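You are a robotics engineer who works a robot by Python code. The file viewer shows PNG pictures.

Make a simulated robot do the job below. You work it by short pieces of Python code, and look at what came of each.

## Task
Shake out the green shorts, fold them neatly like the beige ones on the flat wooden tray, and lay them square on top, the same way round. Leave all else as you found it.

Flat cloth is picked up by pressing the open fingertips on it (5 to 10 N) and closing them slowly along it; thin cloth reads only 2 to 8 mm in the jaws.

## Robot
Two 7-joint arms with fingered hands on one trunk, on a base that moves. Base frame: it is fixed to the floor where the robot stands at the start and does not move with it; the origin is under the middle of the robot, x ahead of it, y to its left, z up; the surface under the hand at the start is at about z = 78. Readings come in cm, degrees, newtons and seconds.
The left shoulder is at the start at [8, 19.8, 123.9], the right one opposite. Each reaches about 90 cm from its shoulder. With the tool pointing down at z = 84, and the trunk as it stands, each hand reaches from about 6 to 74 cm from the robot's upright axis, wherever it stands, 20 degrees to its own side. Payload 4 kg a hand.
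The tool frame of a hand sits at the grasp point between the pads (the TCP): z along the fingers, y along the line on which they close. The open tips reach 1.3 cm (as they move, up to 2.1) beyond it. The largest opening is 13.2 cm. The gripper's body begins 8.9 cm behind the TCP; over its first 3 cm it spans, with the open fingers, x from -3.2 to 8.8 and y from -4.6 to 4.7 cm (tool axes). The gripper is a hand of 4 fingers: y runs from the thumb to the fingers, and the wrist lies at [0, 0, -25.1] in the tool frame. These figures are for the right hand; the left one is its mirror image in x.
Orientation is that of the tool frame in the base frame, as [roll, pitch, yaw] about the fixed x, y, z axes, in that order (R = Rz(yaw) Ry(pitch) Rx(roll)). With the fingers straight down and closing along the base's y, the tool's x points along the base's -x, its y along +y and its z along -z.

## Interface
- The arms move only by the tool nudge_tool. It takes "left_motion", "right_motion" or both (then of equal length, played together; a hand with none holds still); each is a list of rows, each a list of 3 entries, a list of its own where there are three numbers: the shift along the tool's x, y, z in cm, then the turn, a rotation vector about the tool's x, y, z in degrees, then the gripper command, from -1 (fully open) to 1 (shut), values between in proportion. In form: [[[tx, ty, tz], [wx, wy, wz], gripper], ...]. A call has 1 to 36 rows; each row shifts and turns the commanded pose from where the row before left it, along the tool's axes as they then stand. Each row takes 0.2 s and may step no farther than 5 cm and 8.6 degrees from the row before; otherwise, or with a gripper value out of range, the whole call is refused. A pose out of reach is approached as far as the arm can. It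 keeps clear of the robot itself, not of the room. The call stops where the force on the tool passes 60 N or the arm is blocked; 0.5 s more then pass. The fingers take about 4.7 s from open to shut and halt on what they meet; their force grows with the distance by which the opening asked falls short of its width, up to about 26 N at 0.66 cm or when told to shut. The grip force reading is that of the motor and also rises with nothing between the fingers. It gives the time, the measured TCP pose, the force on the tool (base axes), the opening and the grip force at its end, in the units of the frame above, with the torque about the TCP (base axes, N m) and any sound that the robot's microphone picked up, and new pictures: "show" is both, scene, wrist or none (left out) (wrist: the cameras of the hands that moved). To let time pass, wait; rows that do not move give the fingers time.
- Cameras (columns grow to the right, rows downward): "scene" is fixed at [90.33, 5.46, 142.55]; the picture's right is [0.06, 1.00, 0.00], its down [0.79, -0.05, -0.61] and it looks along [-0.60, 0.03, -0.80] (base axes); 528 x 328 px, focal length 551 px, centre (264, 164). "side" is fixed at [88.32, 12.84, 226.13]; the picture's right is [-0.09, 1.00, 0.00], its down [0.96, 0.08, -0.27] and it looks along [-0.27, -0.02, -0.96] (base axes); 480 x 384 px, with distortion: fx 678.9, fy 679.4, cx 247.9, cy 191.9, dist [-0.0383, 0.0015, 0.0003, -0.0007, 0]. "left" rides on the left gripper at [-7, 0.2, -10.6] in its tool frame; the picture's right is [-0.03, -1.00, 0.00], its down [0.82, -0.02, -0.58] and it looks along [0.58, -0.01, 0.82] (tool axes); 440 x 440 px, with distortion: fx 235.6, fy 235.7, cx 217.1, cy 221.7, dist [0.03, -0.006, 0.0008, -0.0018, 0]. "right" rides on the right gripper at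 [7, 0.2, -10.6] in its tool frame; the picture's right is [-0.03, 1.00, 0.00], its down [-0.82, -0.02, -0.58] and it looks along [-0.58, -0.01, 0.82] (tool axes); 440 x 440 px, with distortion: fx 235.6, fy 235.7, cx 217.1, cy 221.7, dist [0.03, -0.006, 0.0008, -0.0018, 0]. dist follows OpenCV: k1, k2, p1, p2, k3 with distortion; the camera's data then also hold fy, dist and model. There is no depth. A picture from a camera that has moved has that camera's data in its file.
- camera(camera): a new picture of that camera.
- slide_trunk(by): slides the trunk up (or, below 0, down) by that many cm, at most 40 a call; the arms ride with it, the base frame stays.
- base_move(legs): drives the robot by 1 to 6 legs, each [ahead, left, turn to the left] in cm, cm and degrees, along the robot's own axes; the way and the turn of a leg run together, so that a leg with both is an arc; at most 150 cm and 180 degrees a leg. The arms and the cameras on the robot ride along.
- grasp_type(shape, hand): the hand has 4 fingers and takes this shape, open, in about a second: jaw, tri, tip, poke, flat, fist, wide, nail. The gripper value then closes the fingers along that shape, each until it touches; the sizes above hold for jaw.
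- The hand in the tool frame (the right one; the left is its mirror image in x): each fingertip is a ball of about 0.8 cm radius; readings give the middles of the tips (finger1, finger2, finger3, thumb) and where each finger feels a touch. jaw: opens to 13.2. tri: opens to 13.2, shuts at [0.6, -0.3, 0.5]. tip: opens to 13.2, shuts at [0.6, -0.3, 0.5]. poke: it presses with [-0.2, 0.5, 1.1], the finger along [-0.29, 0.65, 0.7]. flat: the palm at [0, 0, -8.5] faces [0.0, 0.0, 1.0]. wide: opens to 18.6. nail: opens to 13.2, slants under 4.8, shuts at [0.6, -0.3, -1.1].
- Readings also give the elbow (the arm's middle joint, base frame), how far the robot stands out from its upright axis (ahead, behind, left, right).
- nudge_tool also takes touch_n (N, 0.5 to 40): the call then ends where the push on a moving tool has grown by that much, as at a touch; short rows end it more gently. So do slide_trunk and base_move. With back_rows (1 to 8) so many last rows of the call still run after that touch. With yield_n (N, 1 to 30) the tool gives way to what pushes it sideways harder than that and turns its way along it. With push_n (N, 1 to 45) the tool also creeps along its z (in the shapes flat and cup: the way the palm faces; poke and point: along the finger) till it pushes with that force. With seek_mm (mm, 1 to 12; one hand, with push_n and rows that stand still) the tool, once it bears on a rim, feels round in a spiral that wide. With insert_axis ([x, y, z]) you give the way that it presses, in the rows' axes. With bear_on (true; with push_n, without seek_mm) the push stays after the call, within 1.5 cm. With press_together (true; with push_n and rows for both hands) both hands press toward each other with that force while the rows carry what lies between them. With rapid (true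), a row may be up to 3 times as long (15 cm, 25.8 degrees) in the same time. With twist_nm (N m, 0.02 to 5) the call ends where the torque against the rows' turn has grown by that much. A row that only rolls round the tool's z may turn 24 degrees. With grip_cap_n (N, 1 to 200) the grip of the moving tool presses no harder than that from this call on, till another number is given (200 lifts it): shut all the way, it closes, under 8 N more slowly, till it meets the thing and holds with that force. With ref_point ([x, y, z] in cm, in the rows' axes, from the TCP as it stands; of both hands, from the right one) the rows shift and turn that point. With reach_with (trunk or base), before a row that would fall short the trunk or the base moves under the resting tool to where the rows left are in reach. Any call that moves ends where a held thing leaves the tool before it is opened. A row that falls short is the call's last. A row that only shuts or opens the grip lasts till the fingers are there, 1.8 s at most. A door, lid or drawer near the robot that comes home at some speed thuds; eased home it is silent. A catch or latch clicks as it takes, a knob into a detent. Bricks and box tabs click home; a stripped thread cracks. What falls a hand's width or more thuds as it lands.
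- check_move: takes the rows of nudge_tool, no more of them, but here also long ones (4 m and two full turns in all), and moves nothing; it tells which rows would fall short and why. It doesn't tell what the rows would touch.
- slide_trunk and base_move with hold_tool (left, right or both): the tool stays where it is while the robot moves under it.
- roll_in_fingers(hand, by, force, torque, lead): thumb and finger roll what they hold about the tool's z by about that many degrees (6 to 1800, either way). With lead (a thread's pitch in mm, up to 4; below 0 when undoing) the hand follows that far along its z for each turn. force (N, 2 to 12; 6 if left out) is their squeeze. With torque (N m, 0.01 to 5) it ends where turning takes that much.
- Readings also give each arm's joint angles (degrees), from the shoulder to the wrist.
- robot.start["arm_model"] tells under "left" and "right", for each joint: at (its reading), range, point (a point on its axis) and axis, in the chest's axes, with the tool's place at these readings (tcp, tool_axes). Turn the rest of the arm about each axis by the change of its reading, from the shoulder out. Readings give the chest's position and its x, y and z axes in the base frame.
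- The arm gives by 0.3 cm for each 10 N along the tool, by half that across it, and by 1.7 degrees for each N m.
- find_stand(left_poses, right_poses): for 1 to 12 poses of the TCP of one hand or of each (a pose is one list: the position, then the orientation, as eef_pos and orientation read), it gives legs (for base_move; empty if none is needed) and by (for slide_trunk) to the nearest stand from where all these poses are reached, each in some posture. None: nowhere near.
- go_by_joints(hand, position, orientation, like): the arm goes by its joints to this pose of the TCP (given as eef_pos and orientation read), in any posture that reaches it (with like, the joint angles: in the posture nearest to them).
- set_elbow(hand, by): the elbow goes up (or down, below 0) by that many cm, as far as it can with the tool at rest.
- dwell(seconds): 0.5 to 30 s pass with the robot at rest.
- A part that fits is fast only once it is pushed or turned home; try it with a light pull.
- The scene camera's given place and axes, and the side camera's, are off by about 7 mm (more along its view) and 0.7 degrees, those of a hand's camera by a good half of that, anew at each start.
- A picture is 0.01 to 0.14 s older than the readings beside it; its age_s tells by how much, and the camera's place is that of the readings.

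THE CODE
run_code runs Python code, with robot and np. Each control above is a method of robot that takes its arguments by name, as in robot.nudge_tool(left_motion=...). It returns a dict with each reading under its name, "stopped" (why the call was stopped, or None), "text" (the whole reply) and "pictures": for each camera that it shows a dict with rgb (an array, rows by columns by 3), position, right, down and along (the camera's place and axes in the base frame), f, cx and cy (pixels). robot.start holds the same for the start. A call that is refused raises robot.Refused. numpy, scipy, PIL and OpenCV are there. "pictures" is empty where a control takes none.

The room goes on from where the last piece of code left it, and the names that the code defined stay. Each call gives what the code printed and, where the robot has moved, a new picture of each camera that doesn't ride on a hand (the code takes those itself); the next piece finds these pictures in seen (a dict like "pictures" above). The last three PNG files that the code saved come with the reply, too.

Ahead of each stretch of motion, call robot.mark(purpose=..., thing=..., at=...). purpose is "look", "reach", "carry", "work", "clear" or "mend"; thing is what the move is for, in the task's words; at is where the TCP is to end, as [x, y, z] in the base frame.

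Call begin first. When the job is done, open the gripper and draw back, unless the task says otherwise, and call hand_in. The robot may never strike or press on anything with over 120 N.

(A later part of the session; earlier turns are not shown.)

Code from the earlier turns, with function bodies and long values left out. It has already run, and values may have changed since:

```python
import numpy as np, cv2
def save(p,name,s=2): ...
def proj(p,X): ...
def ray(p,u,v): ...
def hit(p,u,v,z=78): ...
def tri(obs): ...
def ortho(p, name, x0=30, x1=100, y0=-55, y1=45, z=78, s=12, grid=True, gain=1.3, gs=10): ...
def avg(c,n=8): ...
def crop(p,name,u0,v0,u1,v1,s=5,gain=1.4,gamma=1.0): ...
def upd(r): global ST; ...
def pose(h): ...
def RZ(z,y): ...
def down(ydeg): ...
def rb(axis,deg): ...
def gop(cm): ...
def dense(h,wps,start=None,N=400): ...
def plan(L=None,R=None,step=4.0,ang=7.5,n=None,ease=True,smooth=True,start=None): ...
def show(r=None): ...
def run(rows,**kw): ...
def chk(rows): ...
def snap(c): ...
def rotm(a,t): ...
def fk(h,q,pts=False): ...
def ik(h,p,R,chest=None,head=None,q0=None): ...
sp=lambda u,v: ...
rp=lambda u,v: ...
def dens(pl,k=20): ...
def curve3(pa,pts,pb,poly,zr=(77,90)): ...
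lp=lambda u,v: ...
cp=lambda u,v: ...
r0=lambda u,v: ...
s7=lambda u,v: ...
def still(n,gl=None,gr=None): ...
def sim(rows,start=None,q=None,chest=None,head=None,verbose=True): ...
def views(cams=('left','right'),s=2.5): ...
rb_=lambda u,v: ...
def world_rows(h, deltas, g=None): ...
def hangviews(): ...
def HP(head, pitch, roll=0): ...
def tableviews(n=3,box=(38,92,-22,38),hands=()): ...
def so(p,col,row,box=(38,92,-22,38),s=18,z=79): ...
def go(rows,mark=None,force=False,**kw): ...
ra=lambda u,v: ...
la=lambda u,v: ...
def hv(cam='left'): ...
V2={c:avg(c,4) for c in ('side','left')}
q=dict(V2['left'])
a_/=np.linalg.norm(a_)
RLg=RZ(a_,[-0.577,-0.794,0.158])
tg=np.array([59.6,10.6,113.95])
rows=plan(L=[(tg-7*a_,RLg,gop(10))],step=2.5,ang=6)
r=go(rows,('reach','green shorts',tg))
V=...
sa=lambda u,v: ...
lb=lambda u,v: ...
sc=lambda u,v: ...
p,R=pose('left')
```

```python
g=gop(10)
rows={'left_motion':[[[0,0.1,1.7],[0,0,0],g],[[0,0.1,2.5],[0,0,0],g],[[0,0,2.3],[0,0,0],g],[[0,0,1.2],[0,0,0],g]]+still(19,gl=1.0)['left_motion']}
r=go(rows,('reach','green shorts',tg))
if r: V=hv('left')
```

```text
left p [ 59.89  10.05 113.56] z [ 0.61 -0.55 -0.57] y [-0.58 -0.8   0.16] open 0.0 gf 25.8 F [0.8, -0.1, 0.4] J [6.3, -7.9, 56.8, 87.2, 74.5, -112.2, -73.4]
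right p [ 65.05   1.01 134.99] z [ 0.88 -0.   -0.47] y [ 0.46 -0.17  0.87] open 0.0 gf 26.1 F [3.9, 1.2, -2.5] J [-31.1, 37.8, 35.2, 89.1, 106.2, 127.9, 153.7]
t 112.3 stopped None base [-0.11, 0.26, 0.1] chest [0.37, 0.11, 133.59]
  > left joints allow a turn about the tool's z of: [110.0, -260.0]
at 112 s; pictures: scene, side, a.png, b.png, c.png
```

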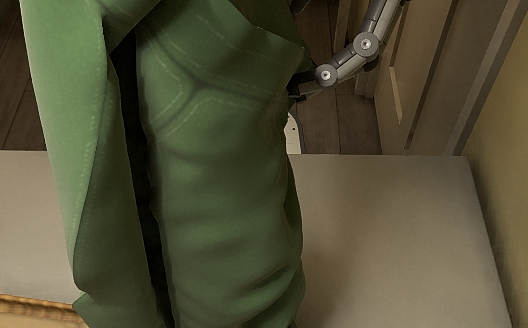

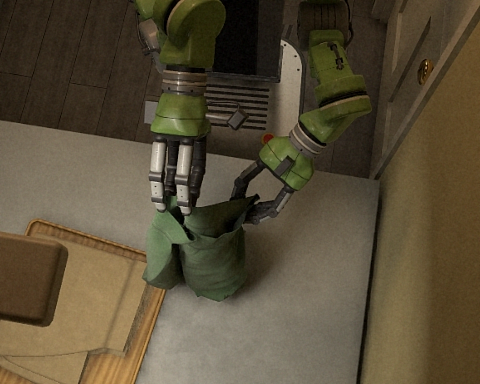

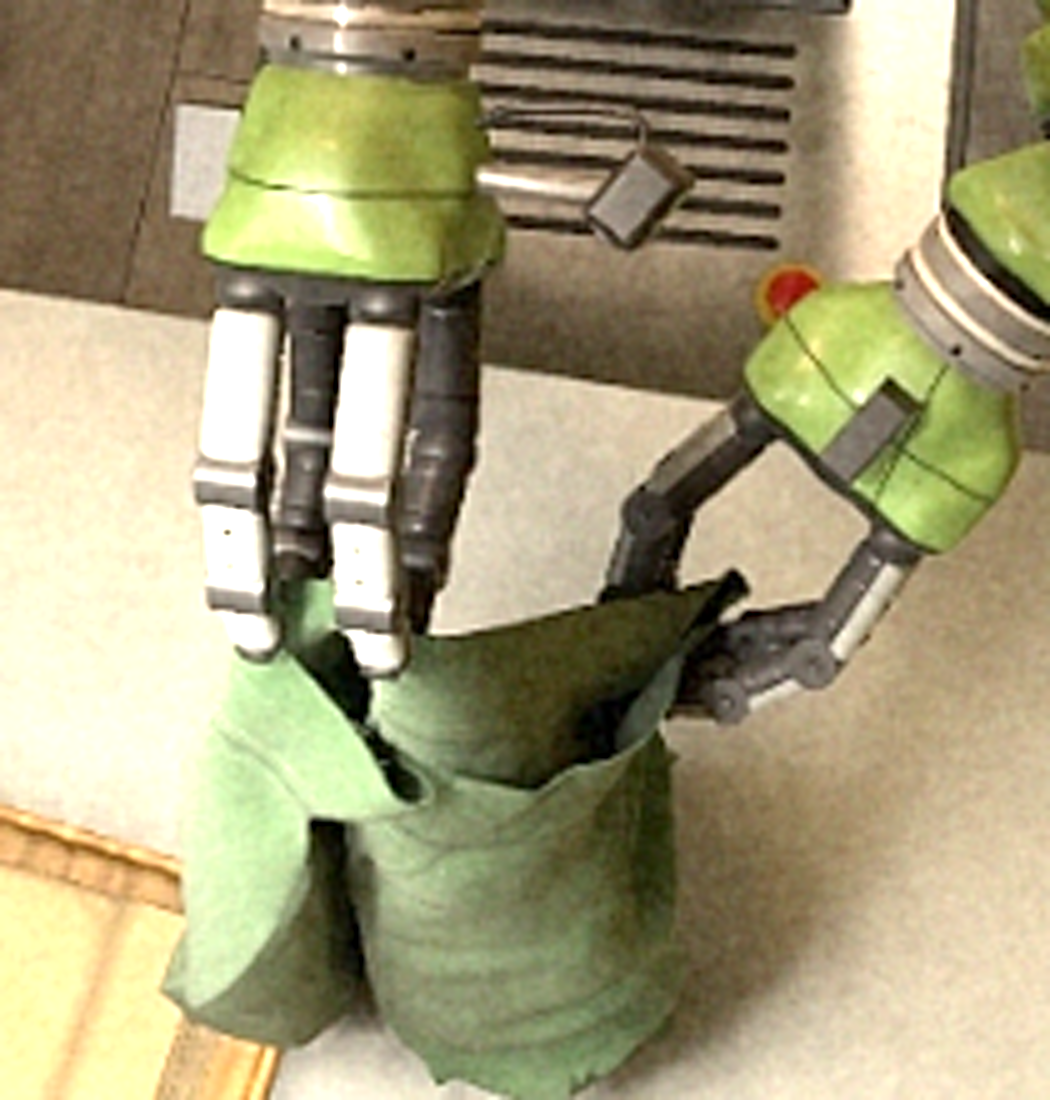

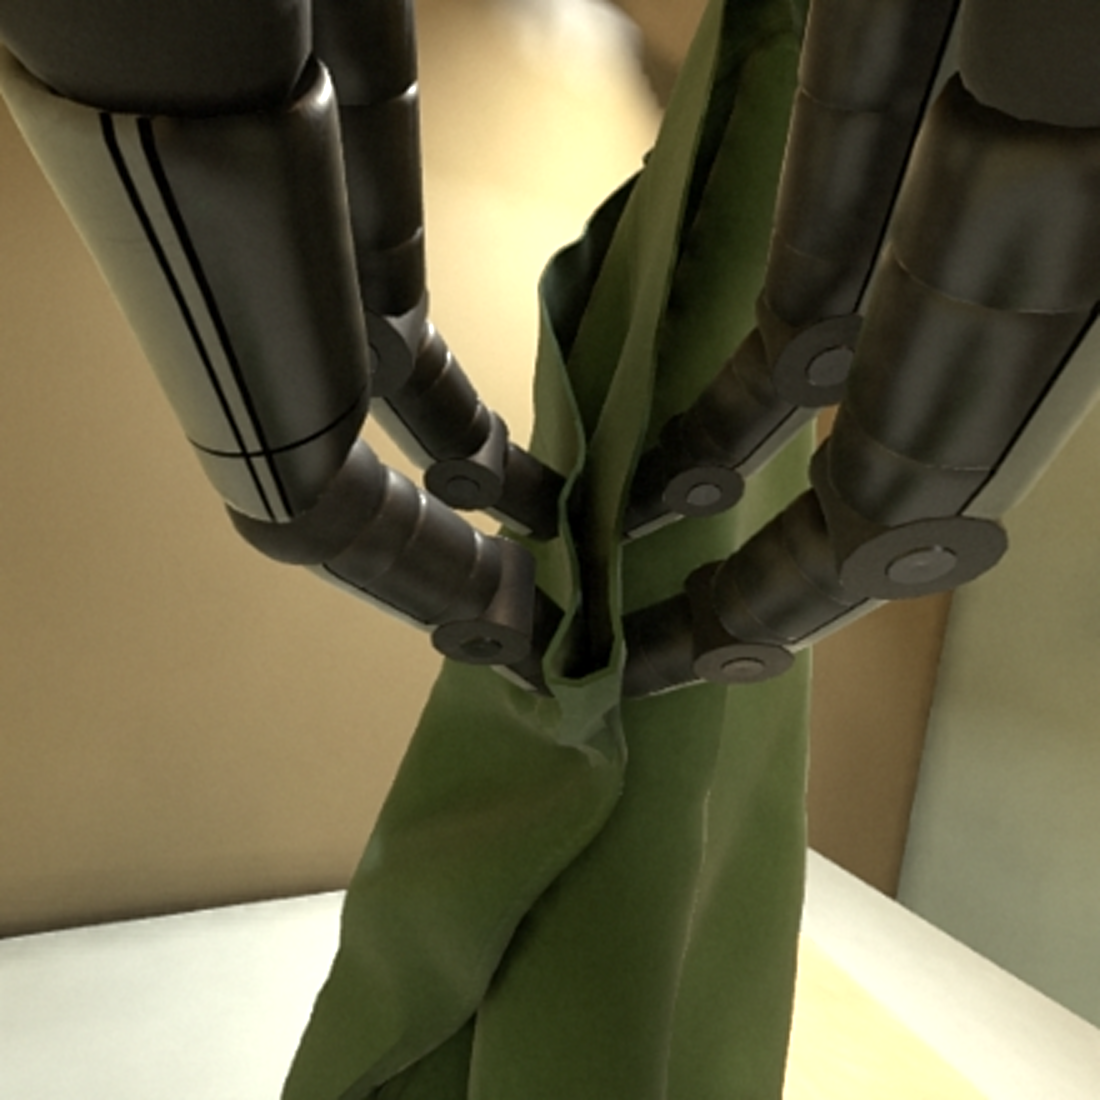

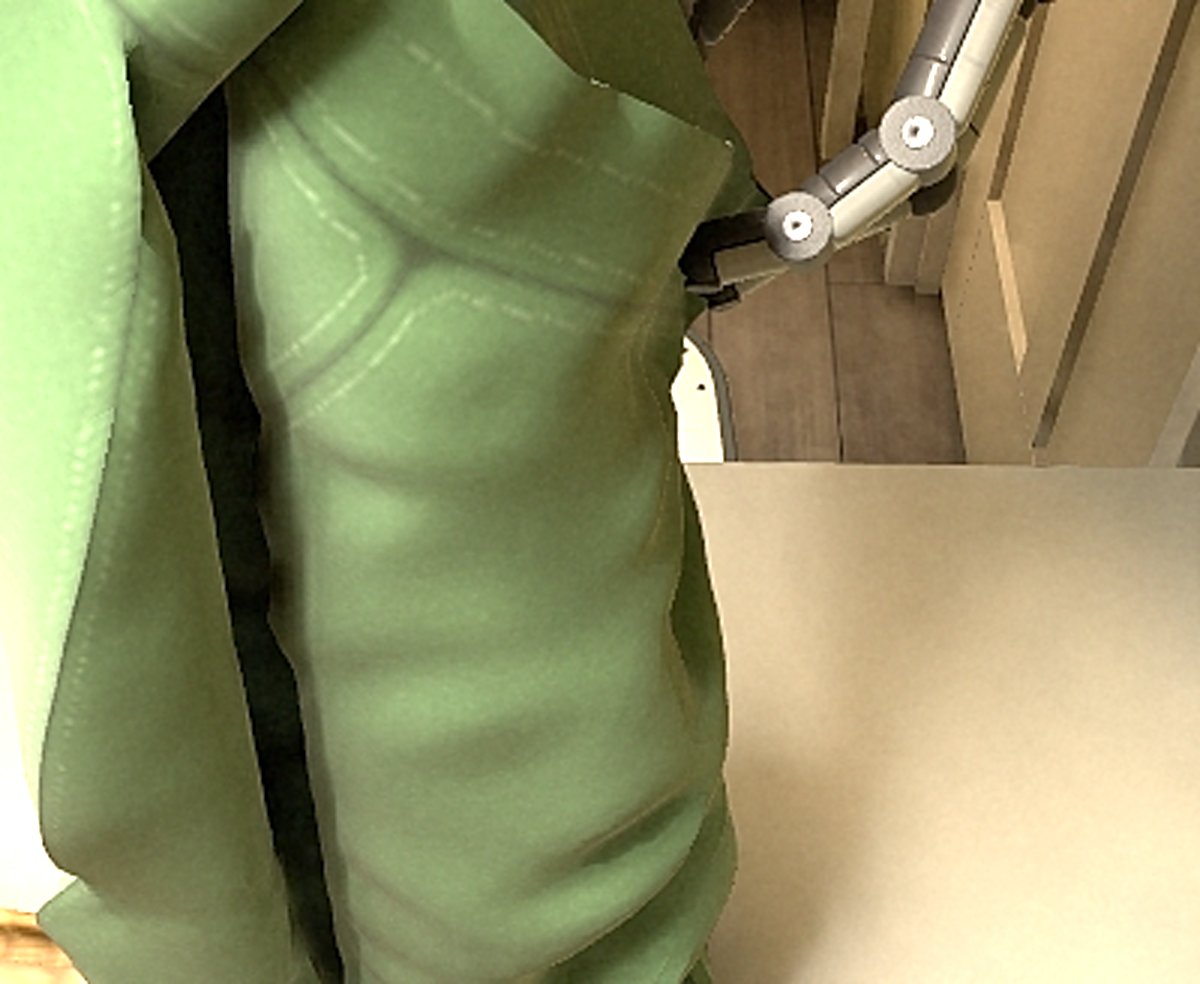

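```python
Lw=[([60,12,121],HP(-33,57,215)),([60,12,130],HP(-20,60,240))]
Rw=[([62,-7,128],HP(8,58,85)),([58,-6,117],HP(18,52,60))]
rows1=plan(L=Lw,R=Rw,step=3,ang=7)
res=sim(rows1)
st={h:res[h][0] for h in res}; qq={h:res[h][1] for h in res}
hold=still(6,gl=1.0,gr=gop(7))
Lw2=[([60,12,132],None),([60,10,137],HP(-15,62,250))]
Rw2=[([52,-9,121],HP(22,52,45),gop(10)),([49,-16,112],HP(32,55,0),gop(10))]
rows2=plan(L=Lw2,R=Rw2,step=3,ang=7,start=st)
sim(rows2,start=st,q=qq)
rows={k:rows1[k]+hold[k]+rows2[k] for k in rows1}
print(len(rows['left_motion']))
r=go(rows,('work','green shorts',[60,10,137]))
if r:
    upd(robot.dwell(seconds=1.5)); V=hv('right')
```

```text
left end q [  -1.    7.   62.   94.   65. -131. -108.] bad []
right end q [-14.   4.  37. 112. 138. 127. 103.] bad []
left end q [  -8.   17.   67.   87.   60. -139. -108.] bad []
right end q [ 16.   9.   0. 147. 164. 140.  17.] bad [(12, (np.float64(0.4), np.float64(1.9)))]
31
NOT RUN 31 right hand would fall short: row 30, 31 (row 30: joint 4, 5 at its end (1 is at the shoulder); short by 0.4 cm and 1.0 degrees; another posture of the arm reaches the last pose; with reach_with the robot looks for a place from which the rows are in reach)
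left fingertips at the last pose, as now bent (base frame): [[60.2, 11.4, 135.3], [60.0, 8.0, 136.5], [60.8, 8.4, 137.8], [61.1, 11.7, 136.6]]
right fingertips at the last pose, as now bent (base frame): [[48.1, -15.4, 110.2], [50.0, -14.5, 113.1], [50.8, -15.8, 113.1], [48.8, -16.6, 110.2]]
at 112 s; pictures: scene, side
```

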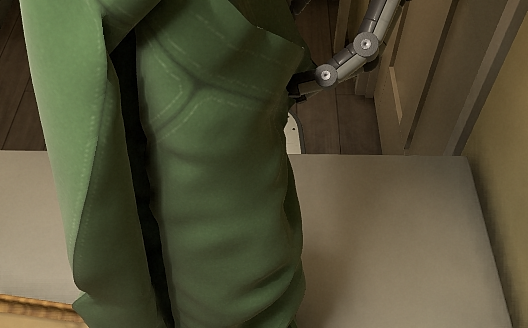

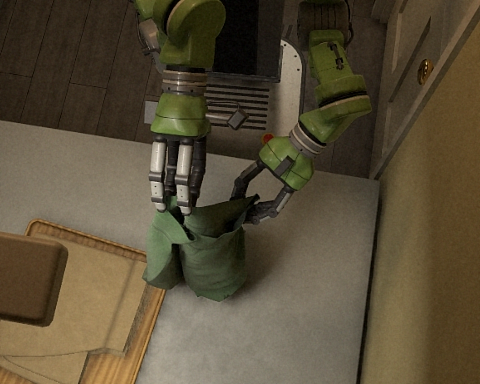

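```python
Rw2=[([53,-9,120],HP(22,52,45),gop(10)),([51,-13,109],HP(38,58,5),gop(10))]
rows2=plan(L=Lw2,R=Rw2,step=3,ang=7,start=st)
rows={k:rows1[k]+hold[k]+rows2[k] for k in rows1}
r=go(rows,('work','green shorts',[60,10,137]))
if r:
    upd(robot.dwell(seconds=1.5)); V=hv('right')
```

```text
NOT RUN 31 right hand would fall short: row 29, 30, 31 (row 29: joint 4, 5 at its end (1 is at the shoulder); short by 2.4 cm and 7.0 degrees; another posture of the arm reaches the last pose; with reach_with the robot looks for a place from which the rows are in reach)
left fingertips at the last pose, as now bent (base frame): [[60.2, 11.4, 135.3], [60.0, 8.0, 136.5], [60.8, 8.4, 137.8], [61.1, 11.7, 136.6]]
right fingertips at the last pose, as now bent (base frame): [[50.0, -12.3, 107.3], [51.9, -11.5, 110.2], [52.7, -12.8, 110.2], [50.8, -13.4, 107.2]]
at 112 s; pictures: scene, side
```

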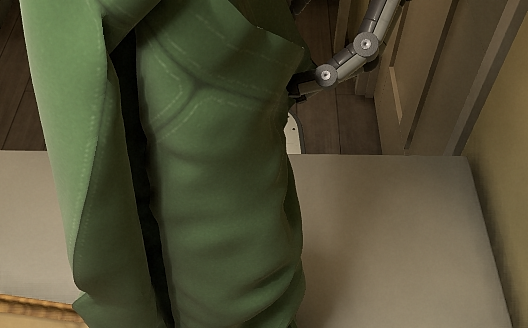

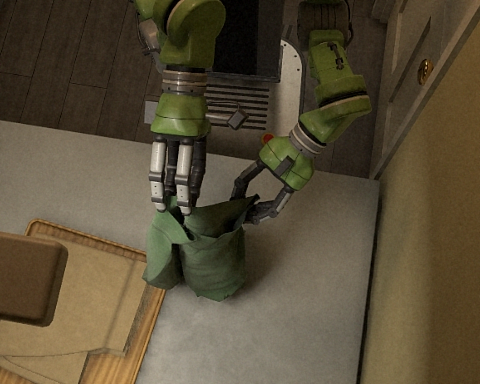

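```python
Rw2=[([53,-9,120],HP(18,50,45),gop(10)),([49,-11,110],HP(20,48,5),gop(10))]
Lw2=[([60,12,132],None),([62,8,137],HP(-18,62,250))]
rows2=plan(L=Lw2,R=Rw2,step=3,ang=7,start=st)
sim(rows2,start=st,q=qq)
rows={k:rows1[k]+hold[k]+rows2[k] for k in rows1}
r=go(rows,('work','green shorts',[62,8,137]))
if r:
    upd(robot.dwell(seconds=1.5)); V=hv('right')
```

```text
left end q [  -9.   21.   62.   84.   59. -135. -112.] bad []
right end q [ -5. -22.  43. 124. 149. 122.  45.] bad []
left p [ 61.98   8.05 136.95] z [ 0.84 -0.27 -0.47] y [-0.53 -0.19 -0.83] open 0.0 gf 26.2 F [1.9, -2.6, -3.7] J [-8.5, 20.1, 65.2, 82.2, 58.2, -133.7, -112.4]
right p [ 48.9  -11.09 110.05] z [ 0.69  0.26 -0.67] y [-0.29  0.95  0.07] open 9.69 gf 0.2 F [3.0, -0.1, 1.7] J [-5.3, -23.1, 45.6, 123.4, 149.0, 122.3, 44.6]
t 119.9 stopped None base [-0.11, 0.26, 0.1] chest [0.29, -0.01, 133.31]
  > left joints allow a turn about the tool's z of: [80.0, -290.0]
  > right joints allow a turn about the tool's z of: [130.0, -220.0]
at 122 s; pictures: scene, side, a.png, b.png, c.png
```

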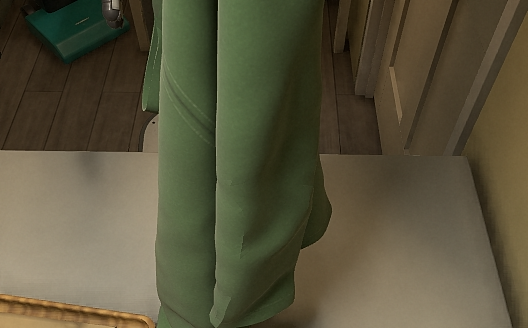

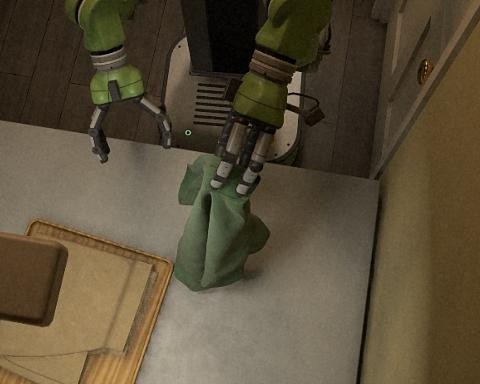

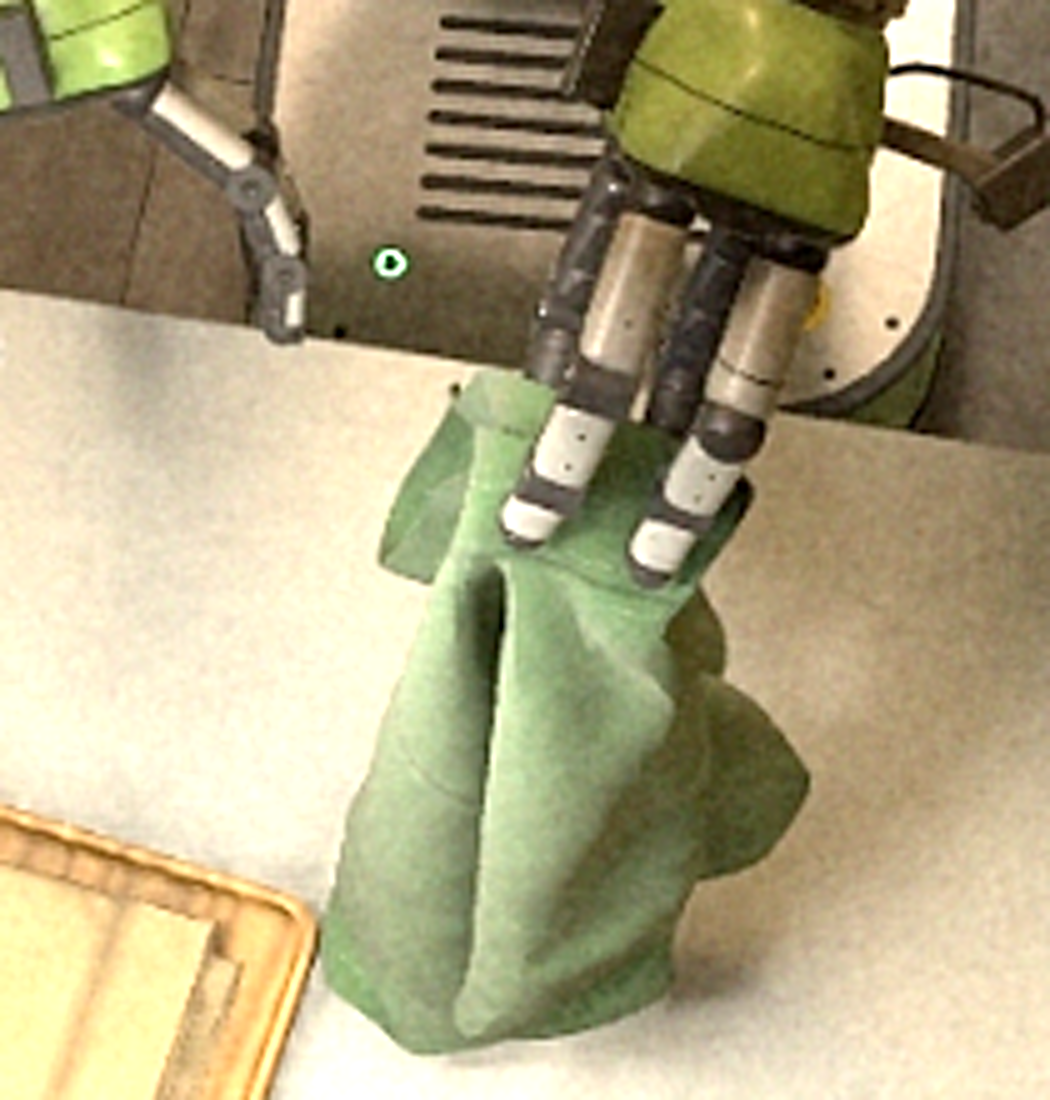

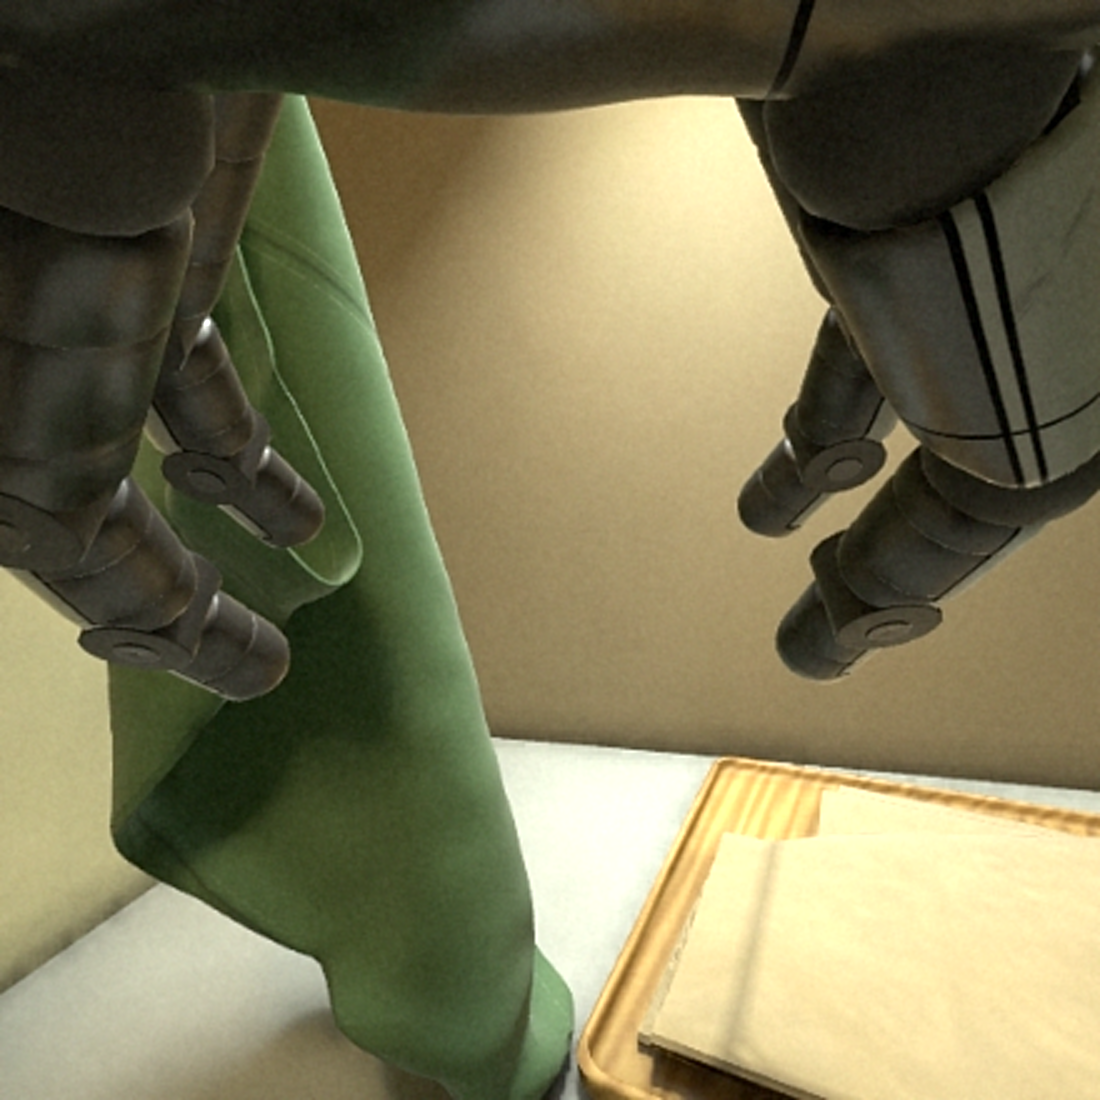

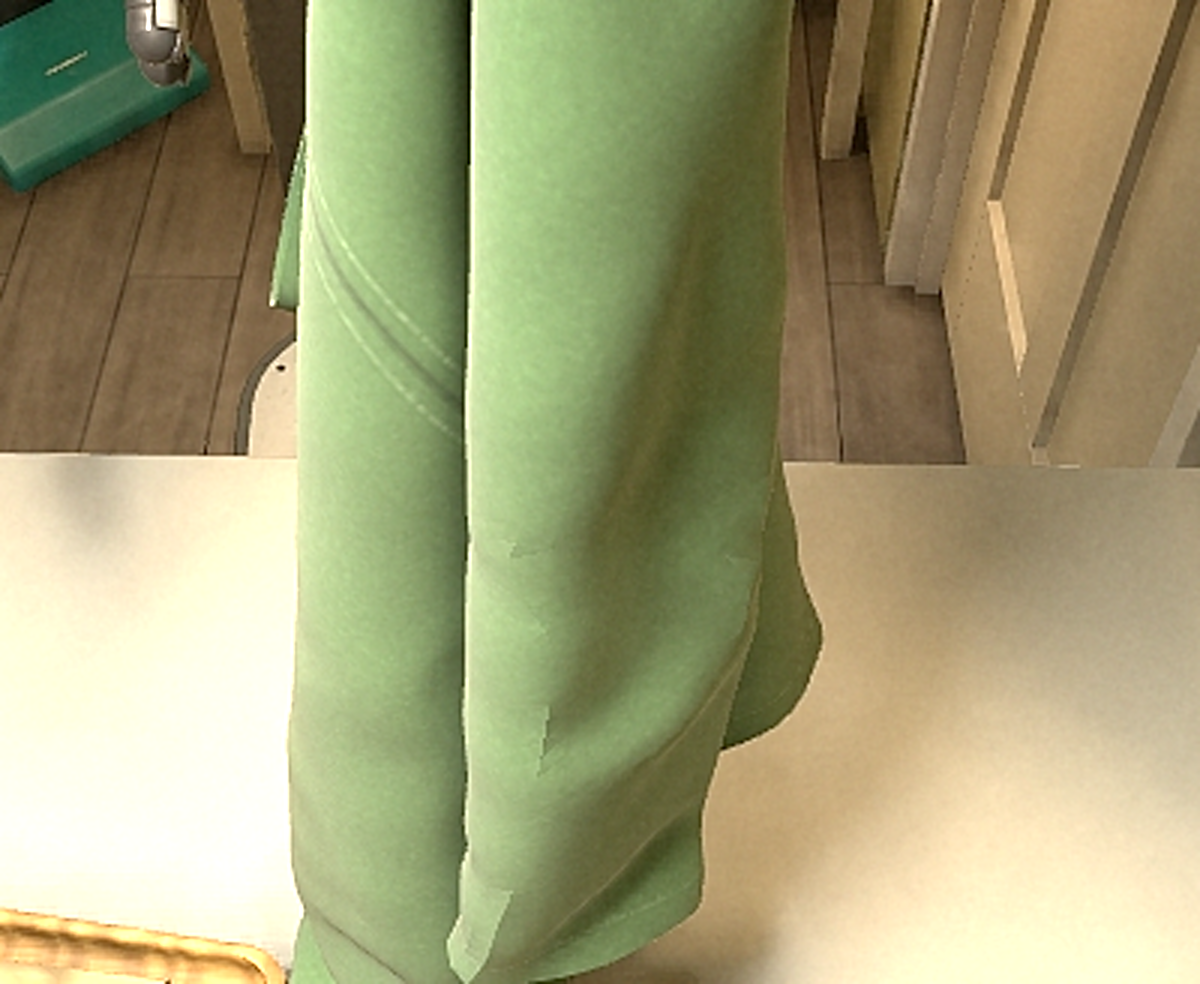

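```python
sa=lambda u,v:(V['side'],110+u/5-.4,80+v/5-.4)
rb2=lambda u,v:(V['right'],439-(u/2.5-.3),439-(v/2.5-.3))
sc=lambda u,v:(V['scene'],60+u/3-.33,v/3-.33)
print('tip',tri([sa(381,562),rb2(345,582),sc(272,303)]))
print('tip seam',tri([sa(432,582),rb2(290,610)]))
V2={c:avg(c,5) for c in ('side','right')}
crop(V2['side'],'a.png',170,140,240,220,13,2.4,0.85)
q=dict(V2['right']); q['rgb']=np.asarray(q['rgb'])[::-1,::-1]
crop(q,'b.png',30,60,180,360,4,2.6,0.75)
crop(snap('left'),'c.png',0,0,440,440,2.5,1.8,0.8)
```

```text
tip (array([ 56.15221811,  -1.47622872, 108.2570739 ]), [0.268519752159475, 0.8904066854467488, 1.1281705355343585])
tip seam (array([ 55.99163898,   1.17228023, 107.50024175]), [0.7323639009083355, 0.732363900908332])
at 125 s; pictures: a.png, b.png, c.png
```

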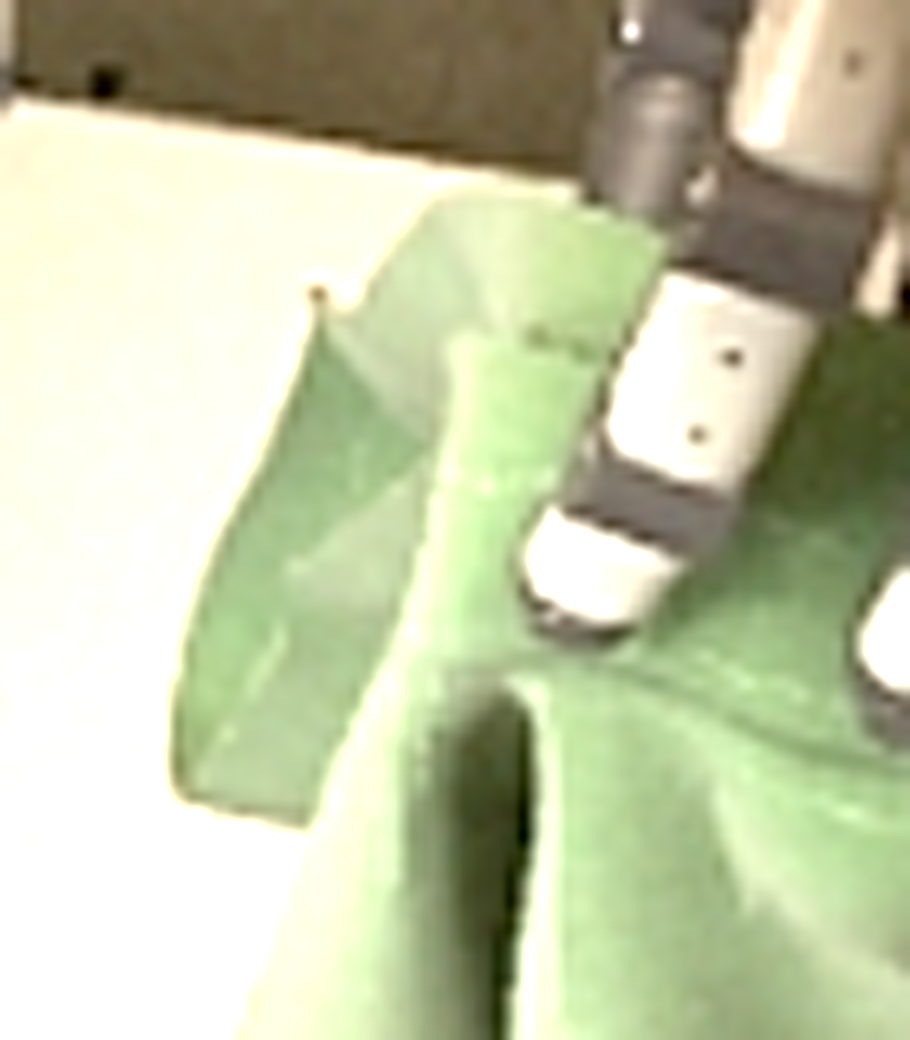

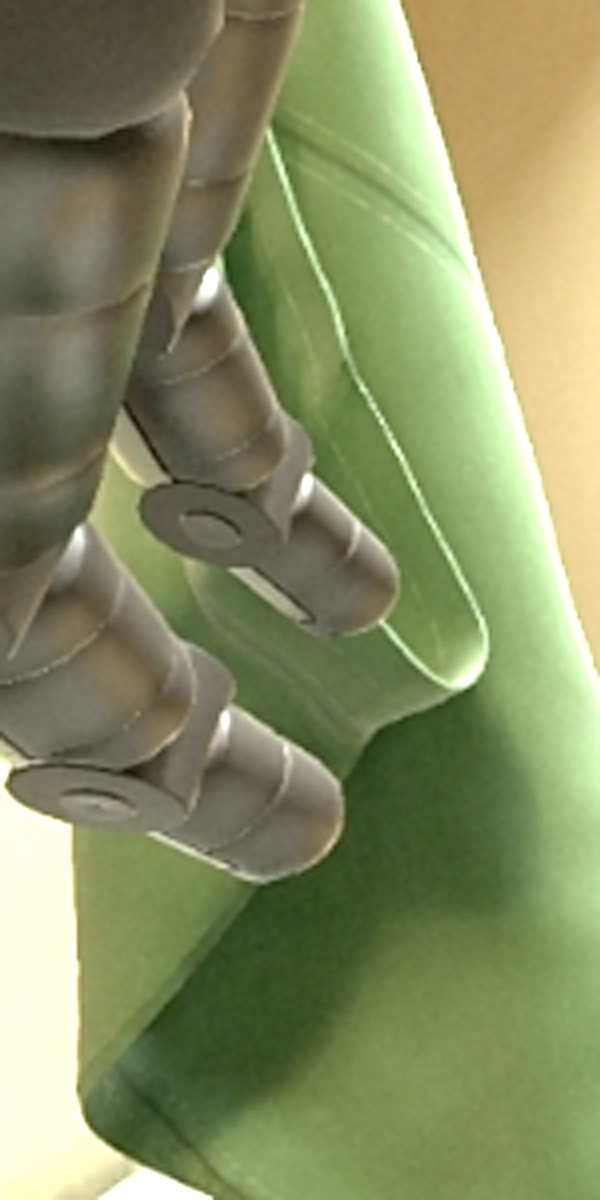

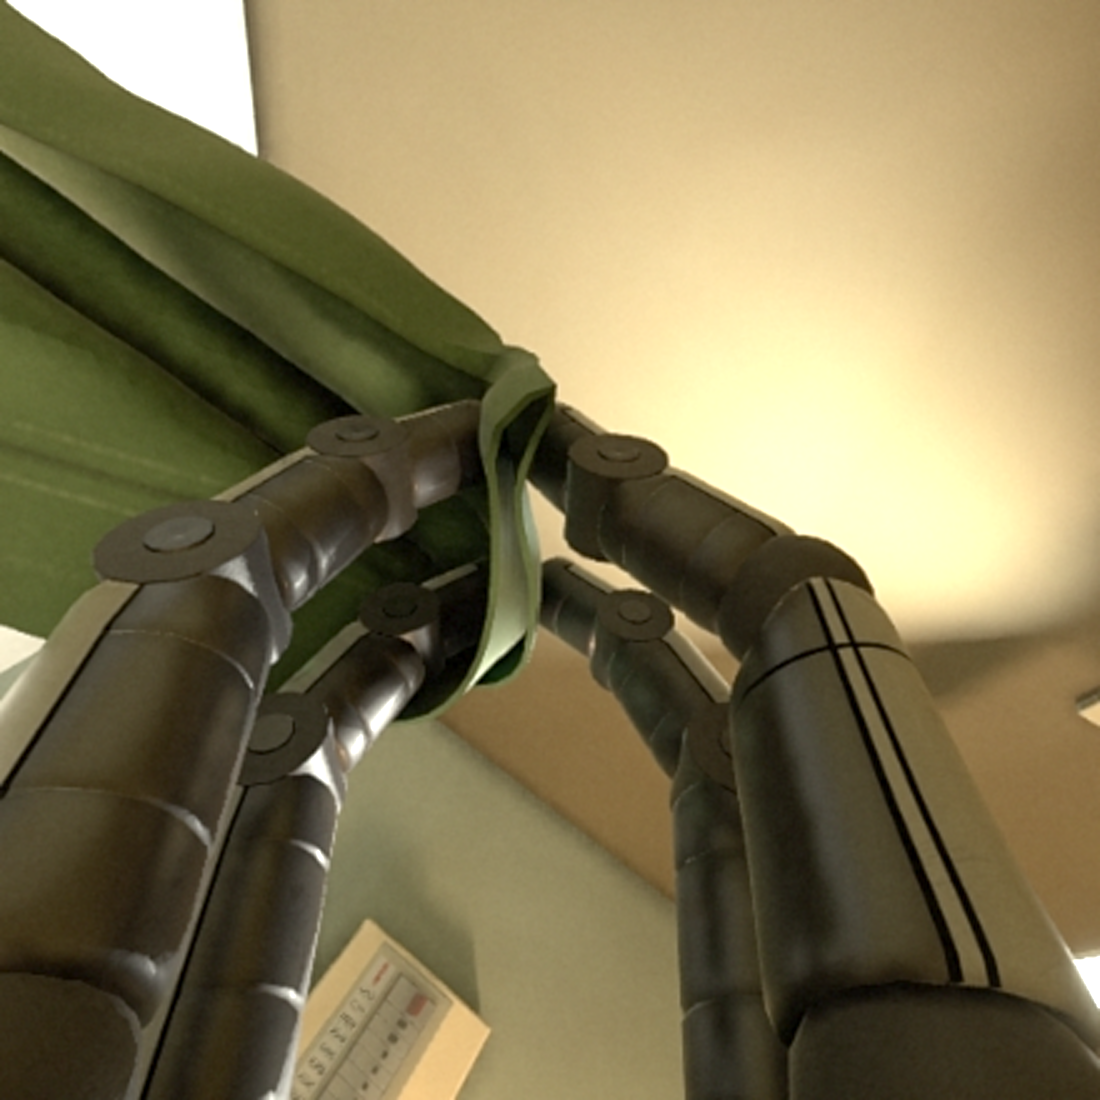

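```python
Lw=[([67,5,138],HP(-72,62,250))]
Rw=[([48,-4,114],HP(26,56,0),gop(10))]
rows=plan(L=Lw,R=Rw,step=2.5,ang=5.5)
sim(rows)
r=go(rows,('reach','green shorts',[48,-4,114]))
if r:
    upd(robot.dwell(seconds=2)); V=hv('right')
```

```text
left end q [   7.   54.   41.   44.  112. -132. -153.] bad []
right end q [-17. -22.  44. 127. 149. 115.  48.] bad []
left p [ 67.08   5.05 138.17] z [ 0.27 -0.84 -0.46] y [-0.46  0.31 -0.83] open 0.0 gf 25.8 F [-0.1, 1.6, -6.9] J [7.1, 54.6, 39.7, 46.6, 112.6, -132.2, -151.5]
right p [ 48.05  -3.96 114.  ] z [ 0.74  0.36 -0.56] y [-0.44  0.9   0.  ] open 9.69 gf 0.0 F [2.0, 0.1, -0.7] J [-17.6, -22.3, 44.7, 127.0, 148.9, 114.7, 48.0]
t 128.1 stopped None base [-0.11, 0.26, 0.1] chest [0.39, 0.05, 133.41]
  > left joints allow a turn about the tool's z of: [20.0, -340.0]
  > right joints allow a turn about the tool's z of: [130.0, -230.0]
at 131 s; pictures: scene, side, a.png, b.png, c.png
```

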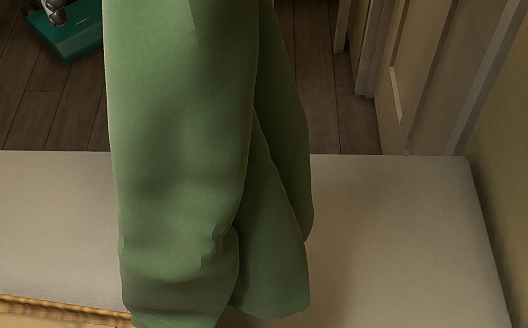

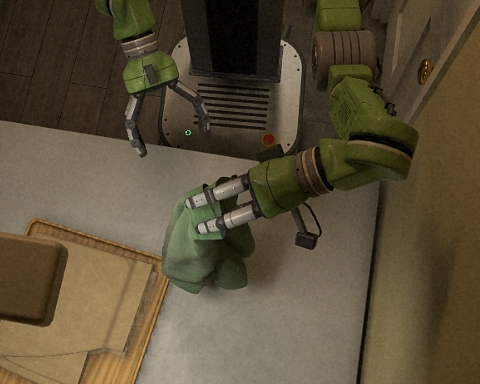

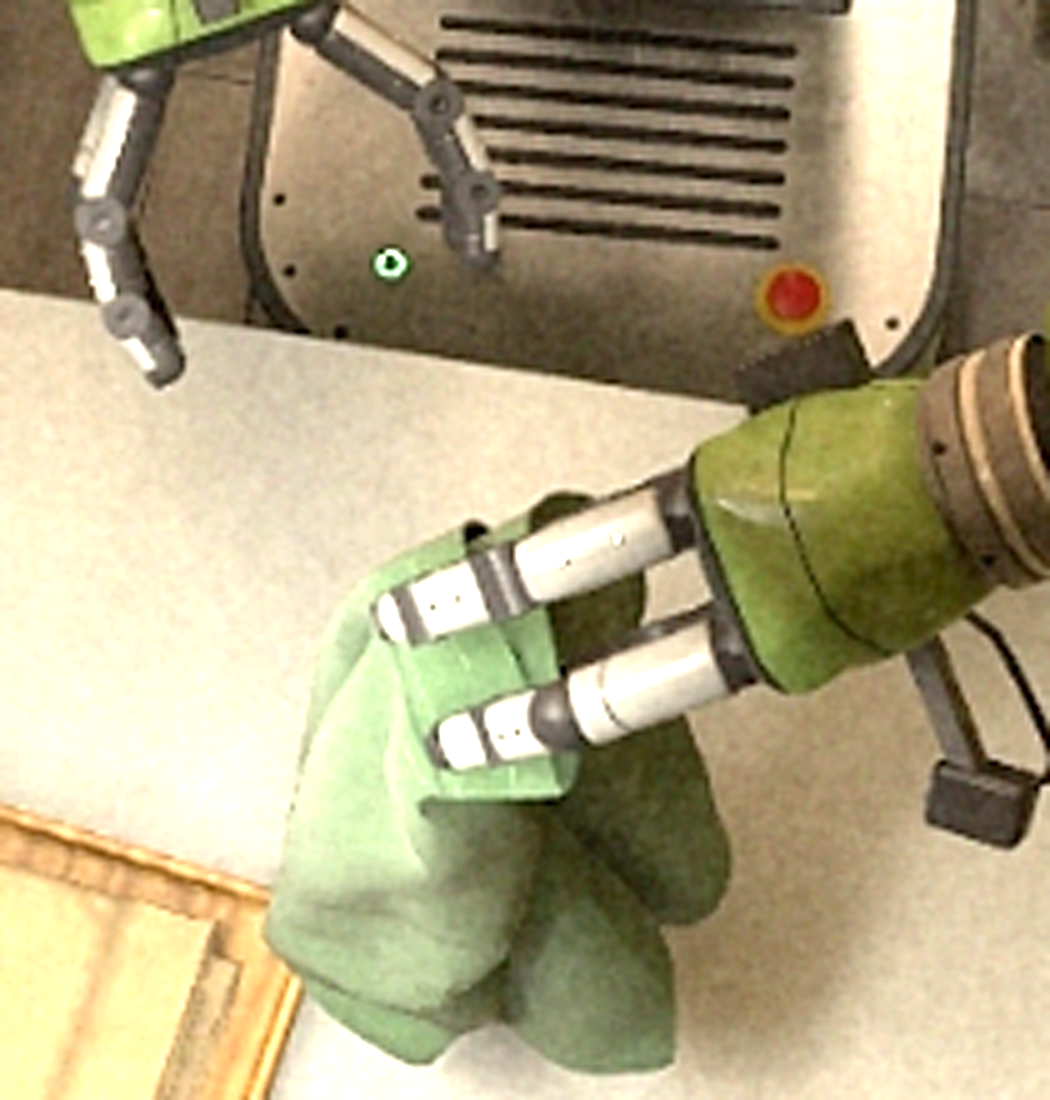

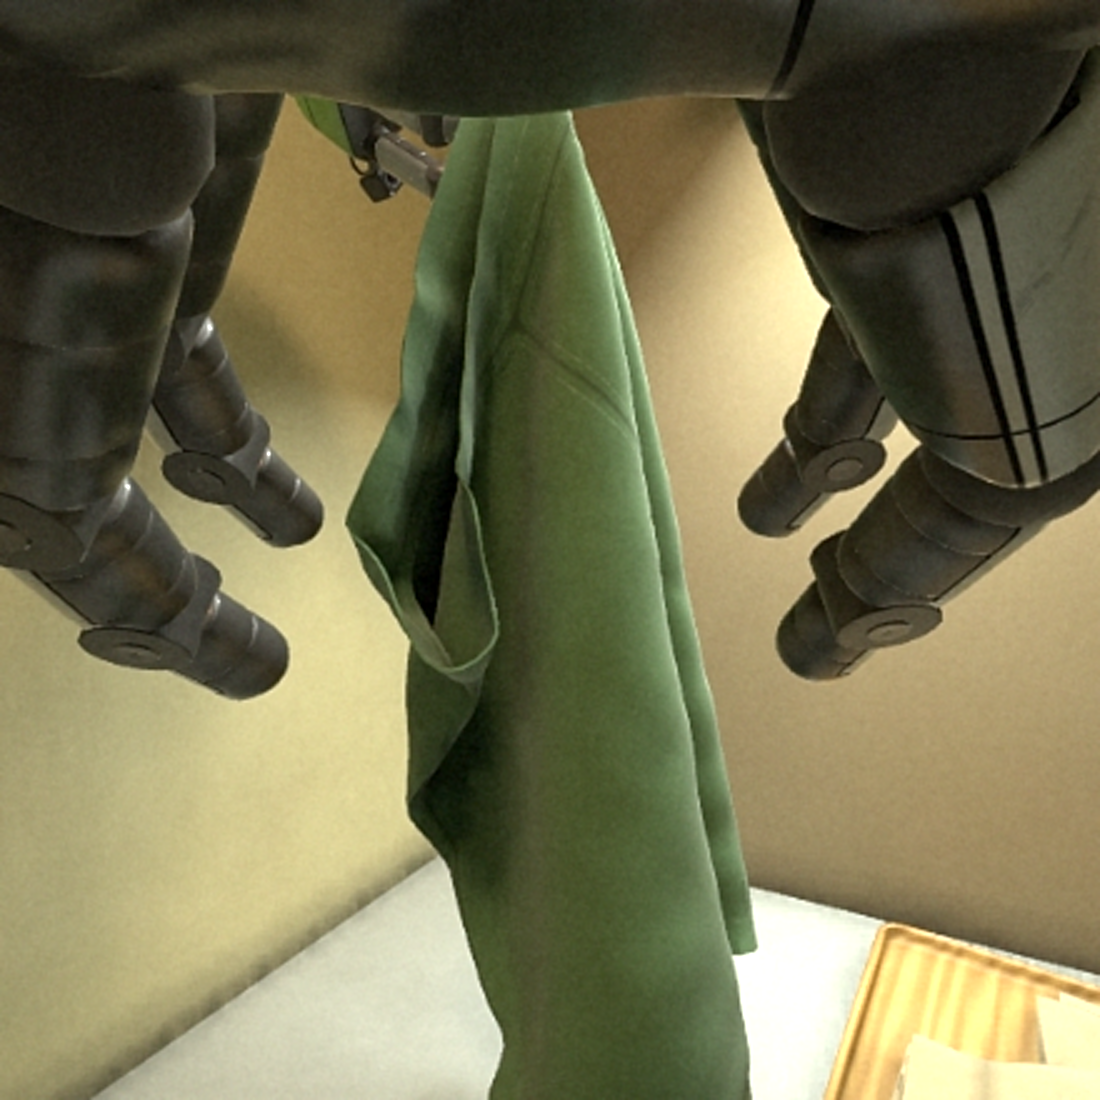

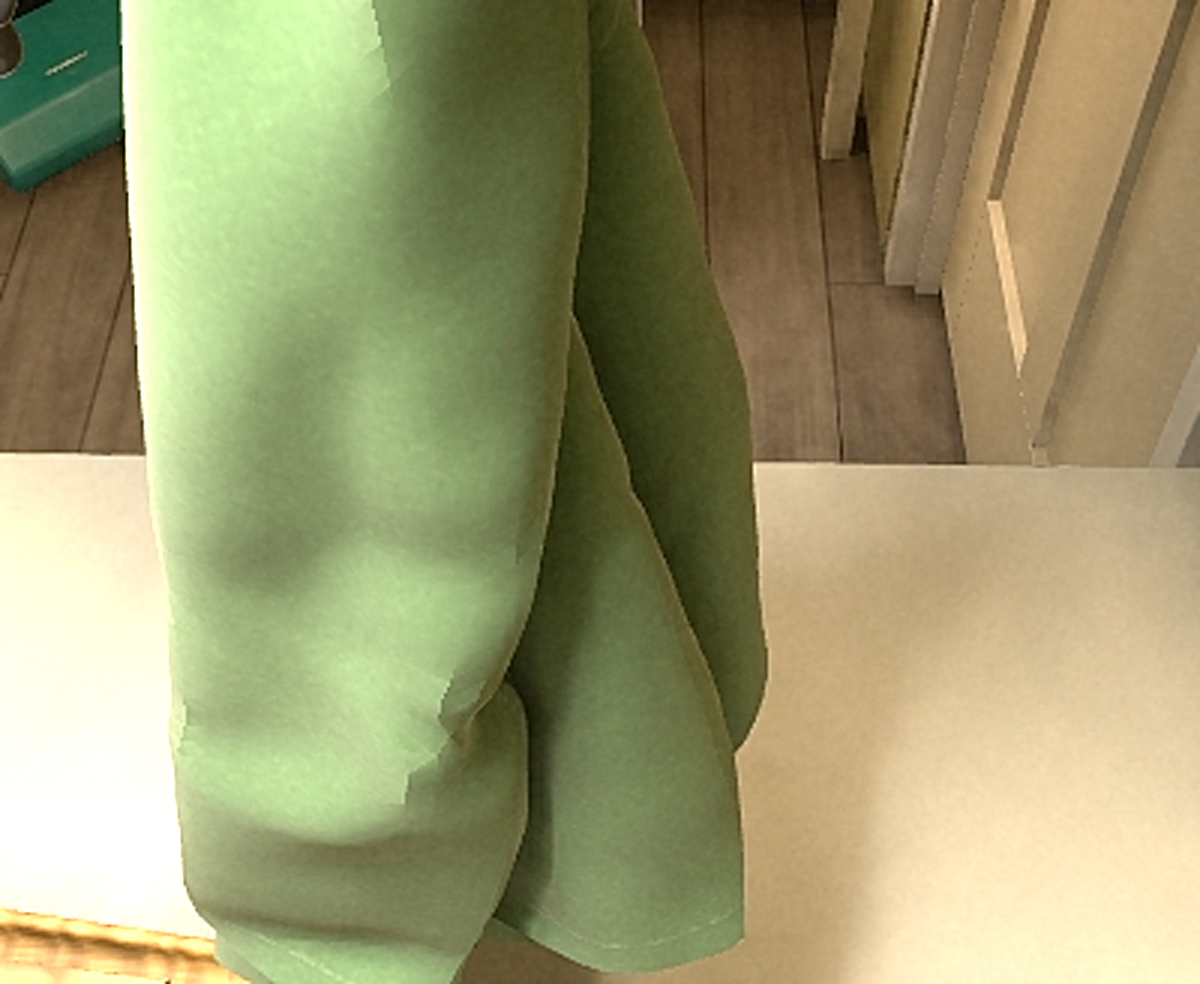

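```python
V={c:snap(c) for c in ('side','right')}
crop(V['side'],'a.png',175,165,245,225,14,2.6,0.85)
q=dict(V['right']); q['rgb']=np.asarray(q['rgb'])[::-1,::-1]
crop(q,'b.png',120,110,260,350,5,2.6,0.75)
p,R=pose('right')
o,d_=ray(V['right'],439-(455/2.5-.3),439-(672/2.5-.3))
for t in (16,18,20,22,24,26):
    X=o+d_*t; print(t,X.round(1),R.inv().apply(X-p).round(1),((proj(V['side'],X)-[175,165]+.5)*14).round(0))
```

```text
16 [ 49.4  -0.4 111.1] [0.8 2.6 3.9] [ 258. -177.]
18 [ 51.    0.7 110.8] [0.  2.9 5.7] [334. -41.]
20 [ 52.6   1.8 110.4] [-0.7  3.2  7.5] [410.  95.]
22 [ 54.2   2.9 110. ] [-1.5  3.5  9.3] [486. 232.]
24 [ 55.8   4.1 109.6] [-2.3  3.8 11.1] [563. 368.]
26 [ 57.4   5.2 109.3] [-3.1  4.2 12.9] [639. 505.]
at 135 s; pictures: a.png, b.png
```

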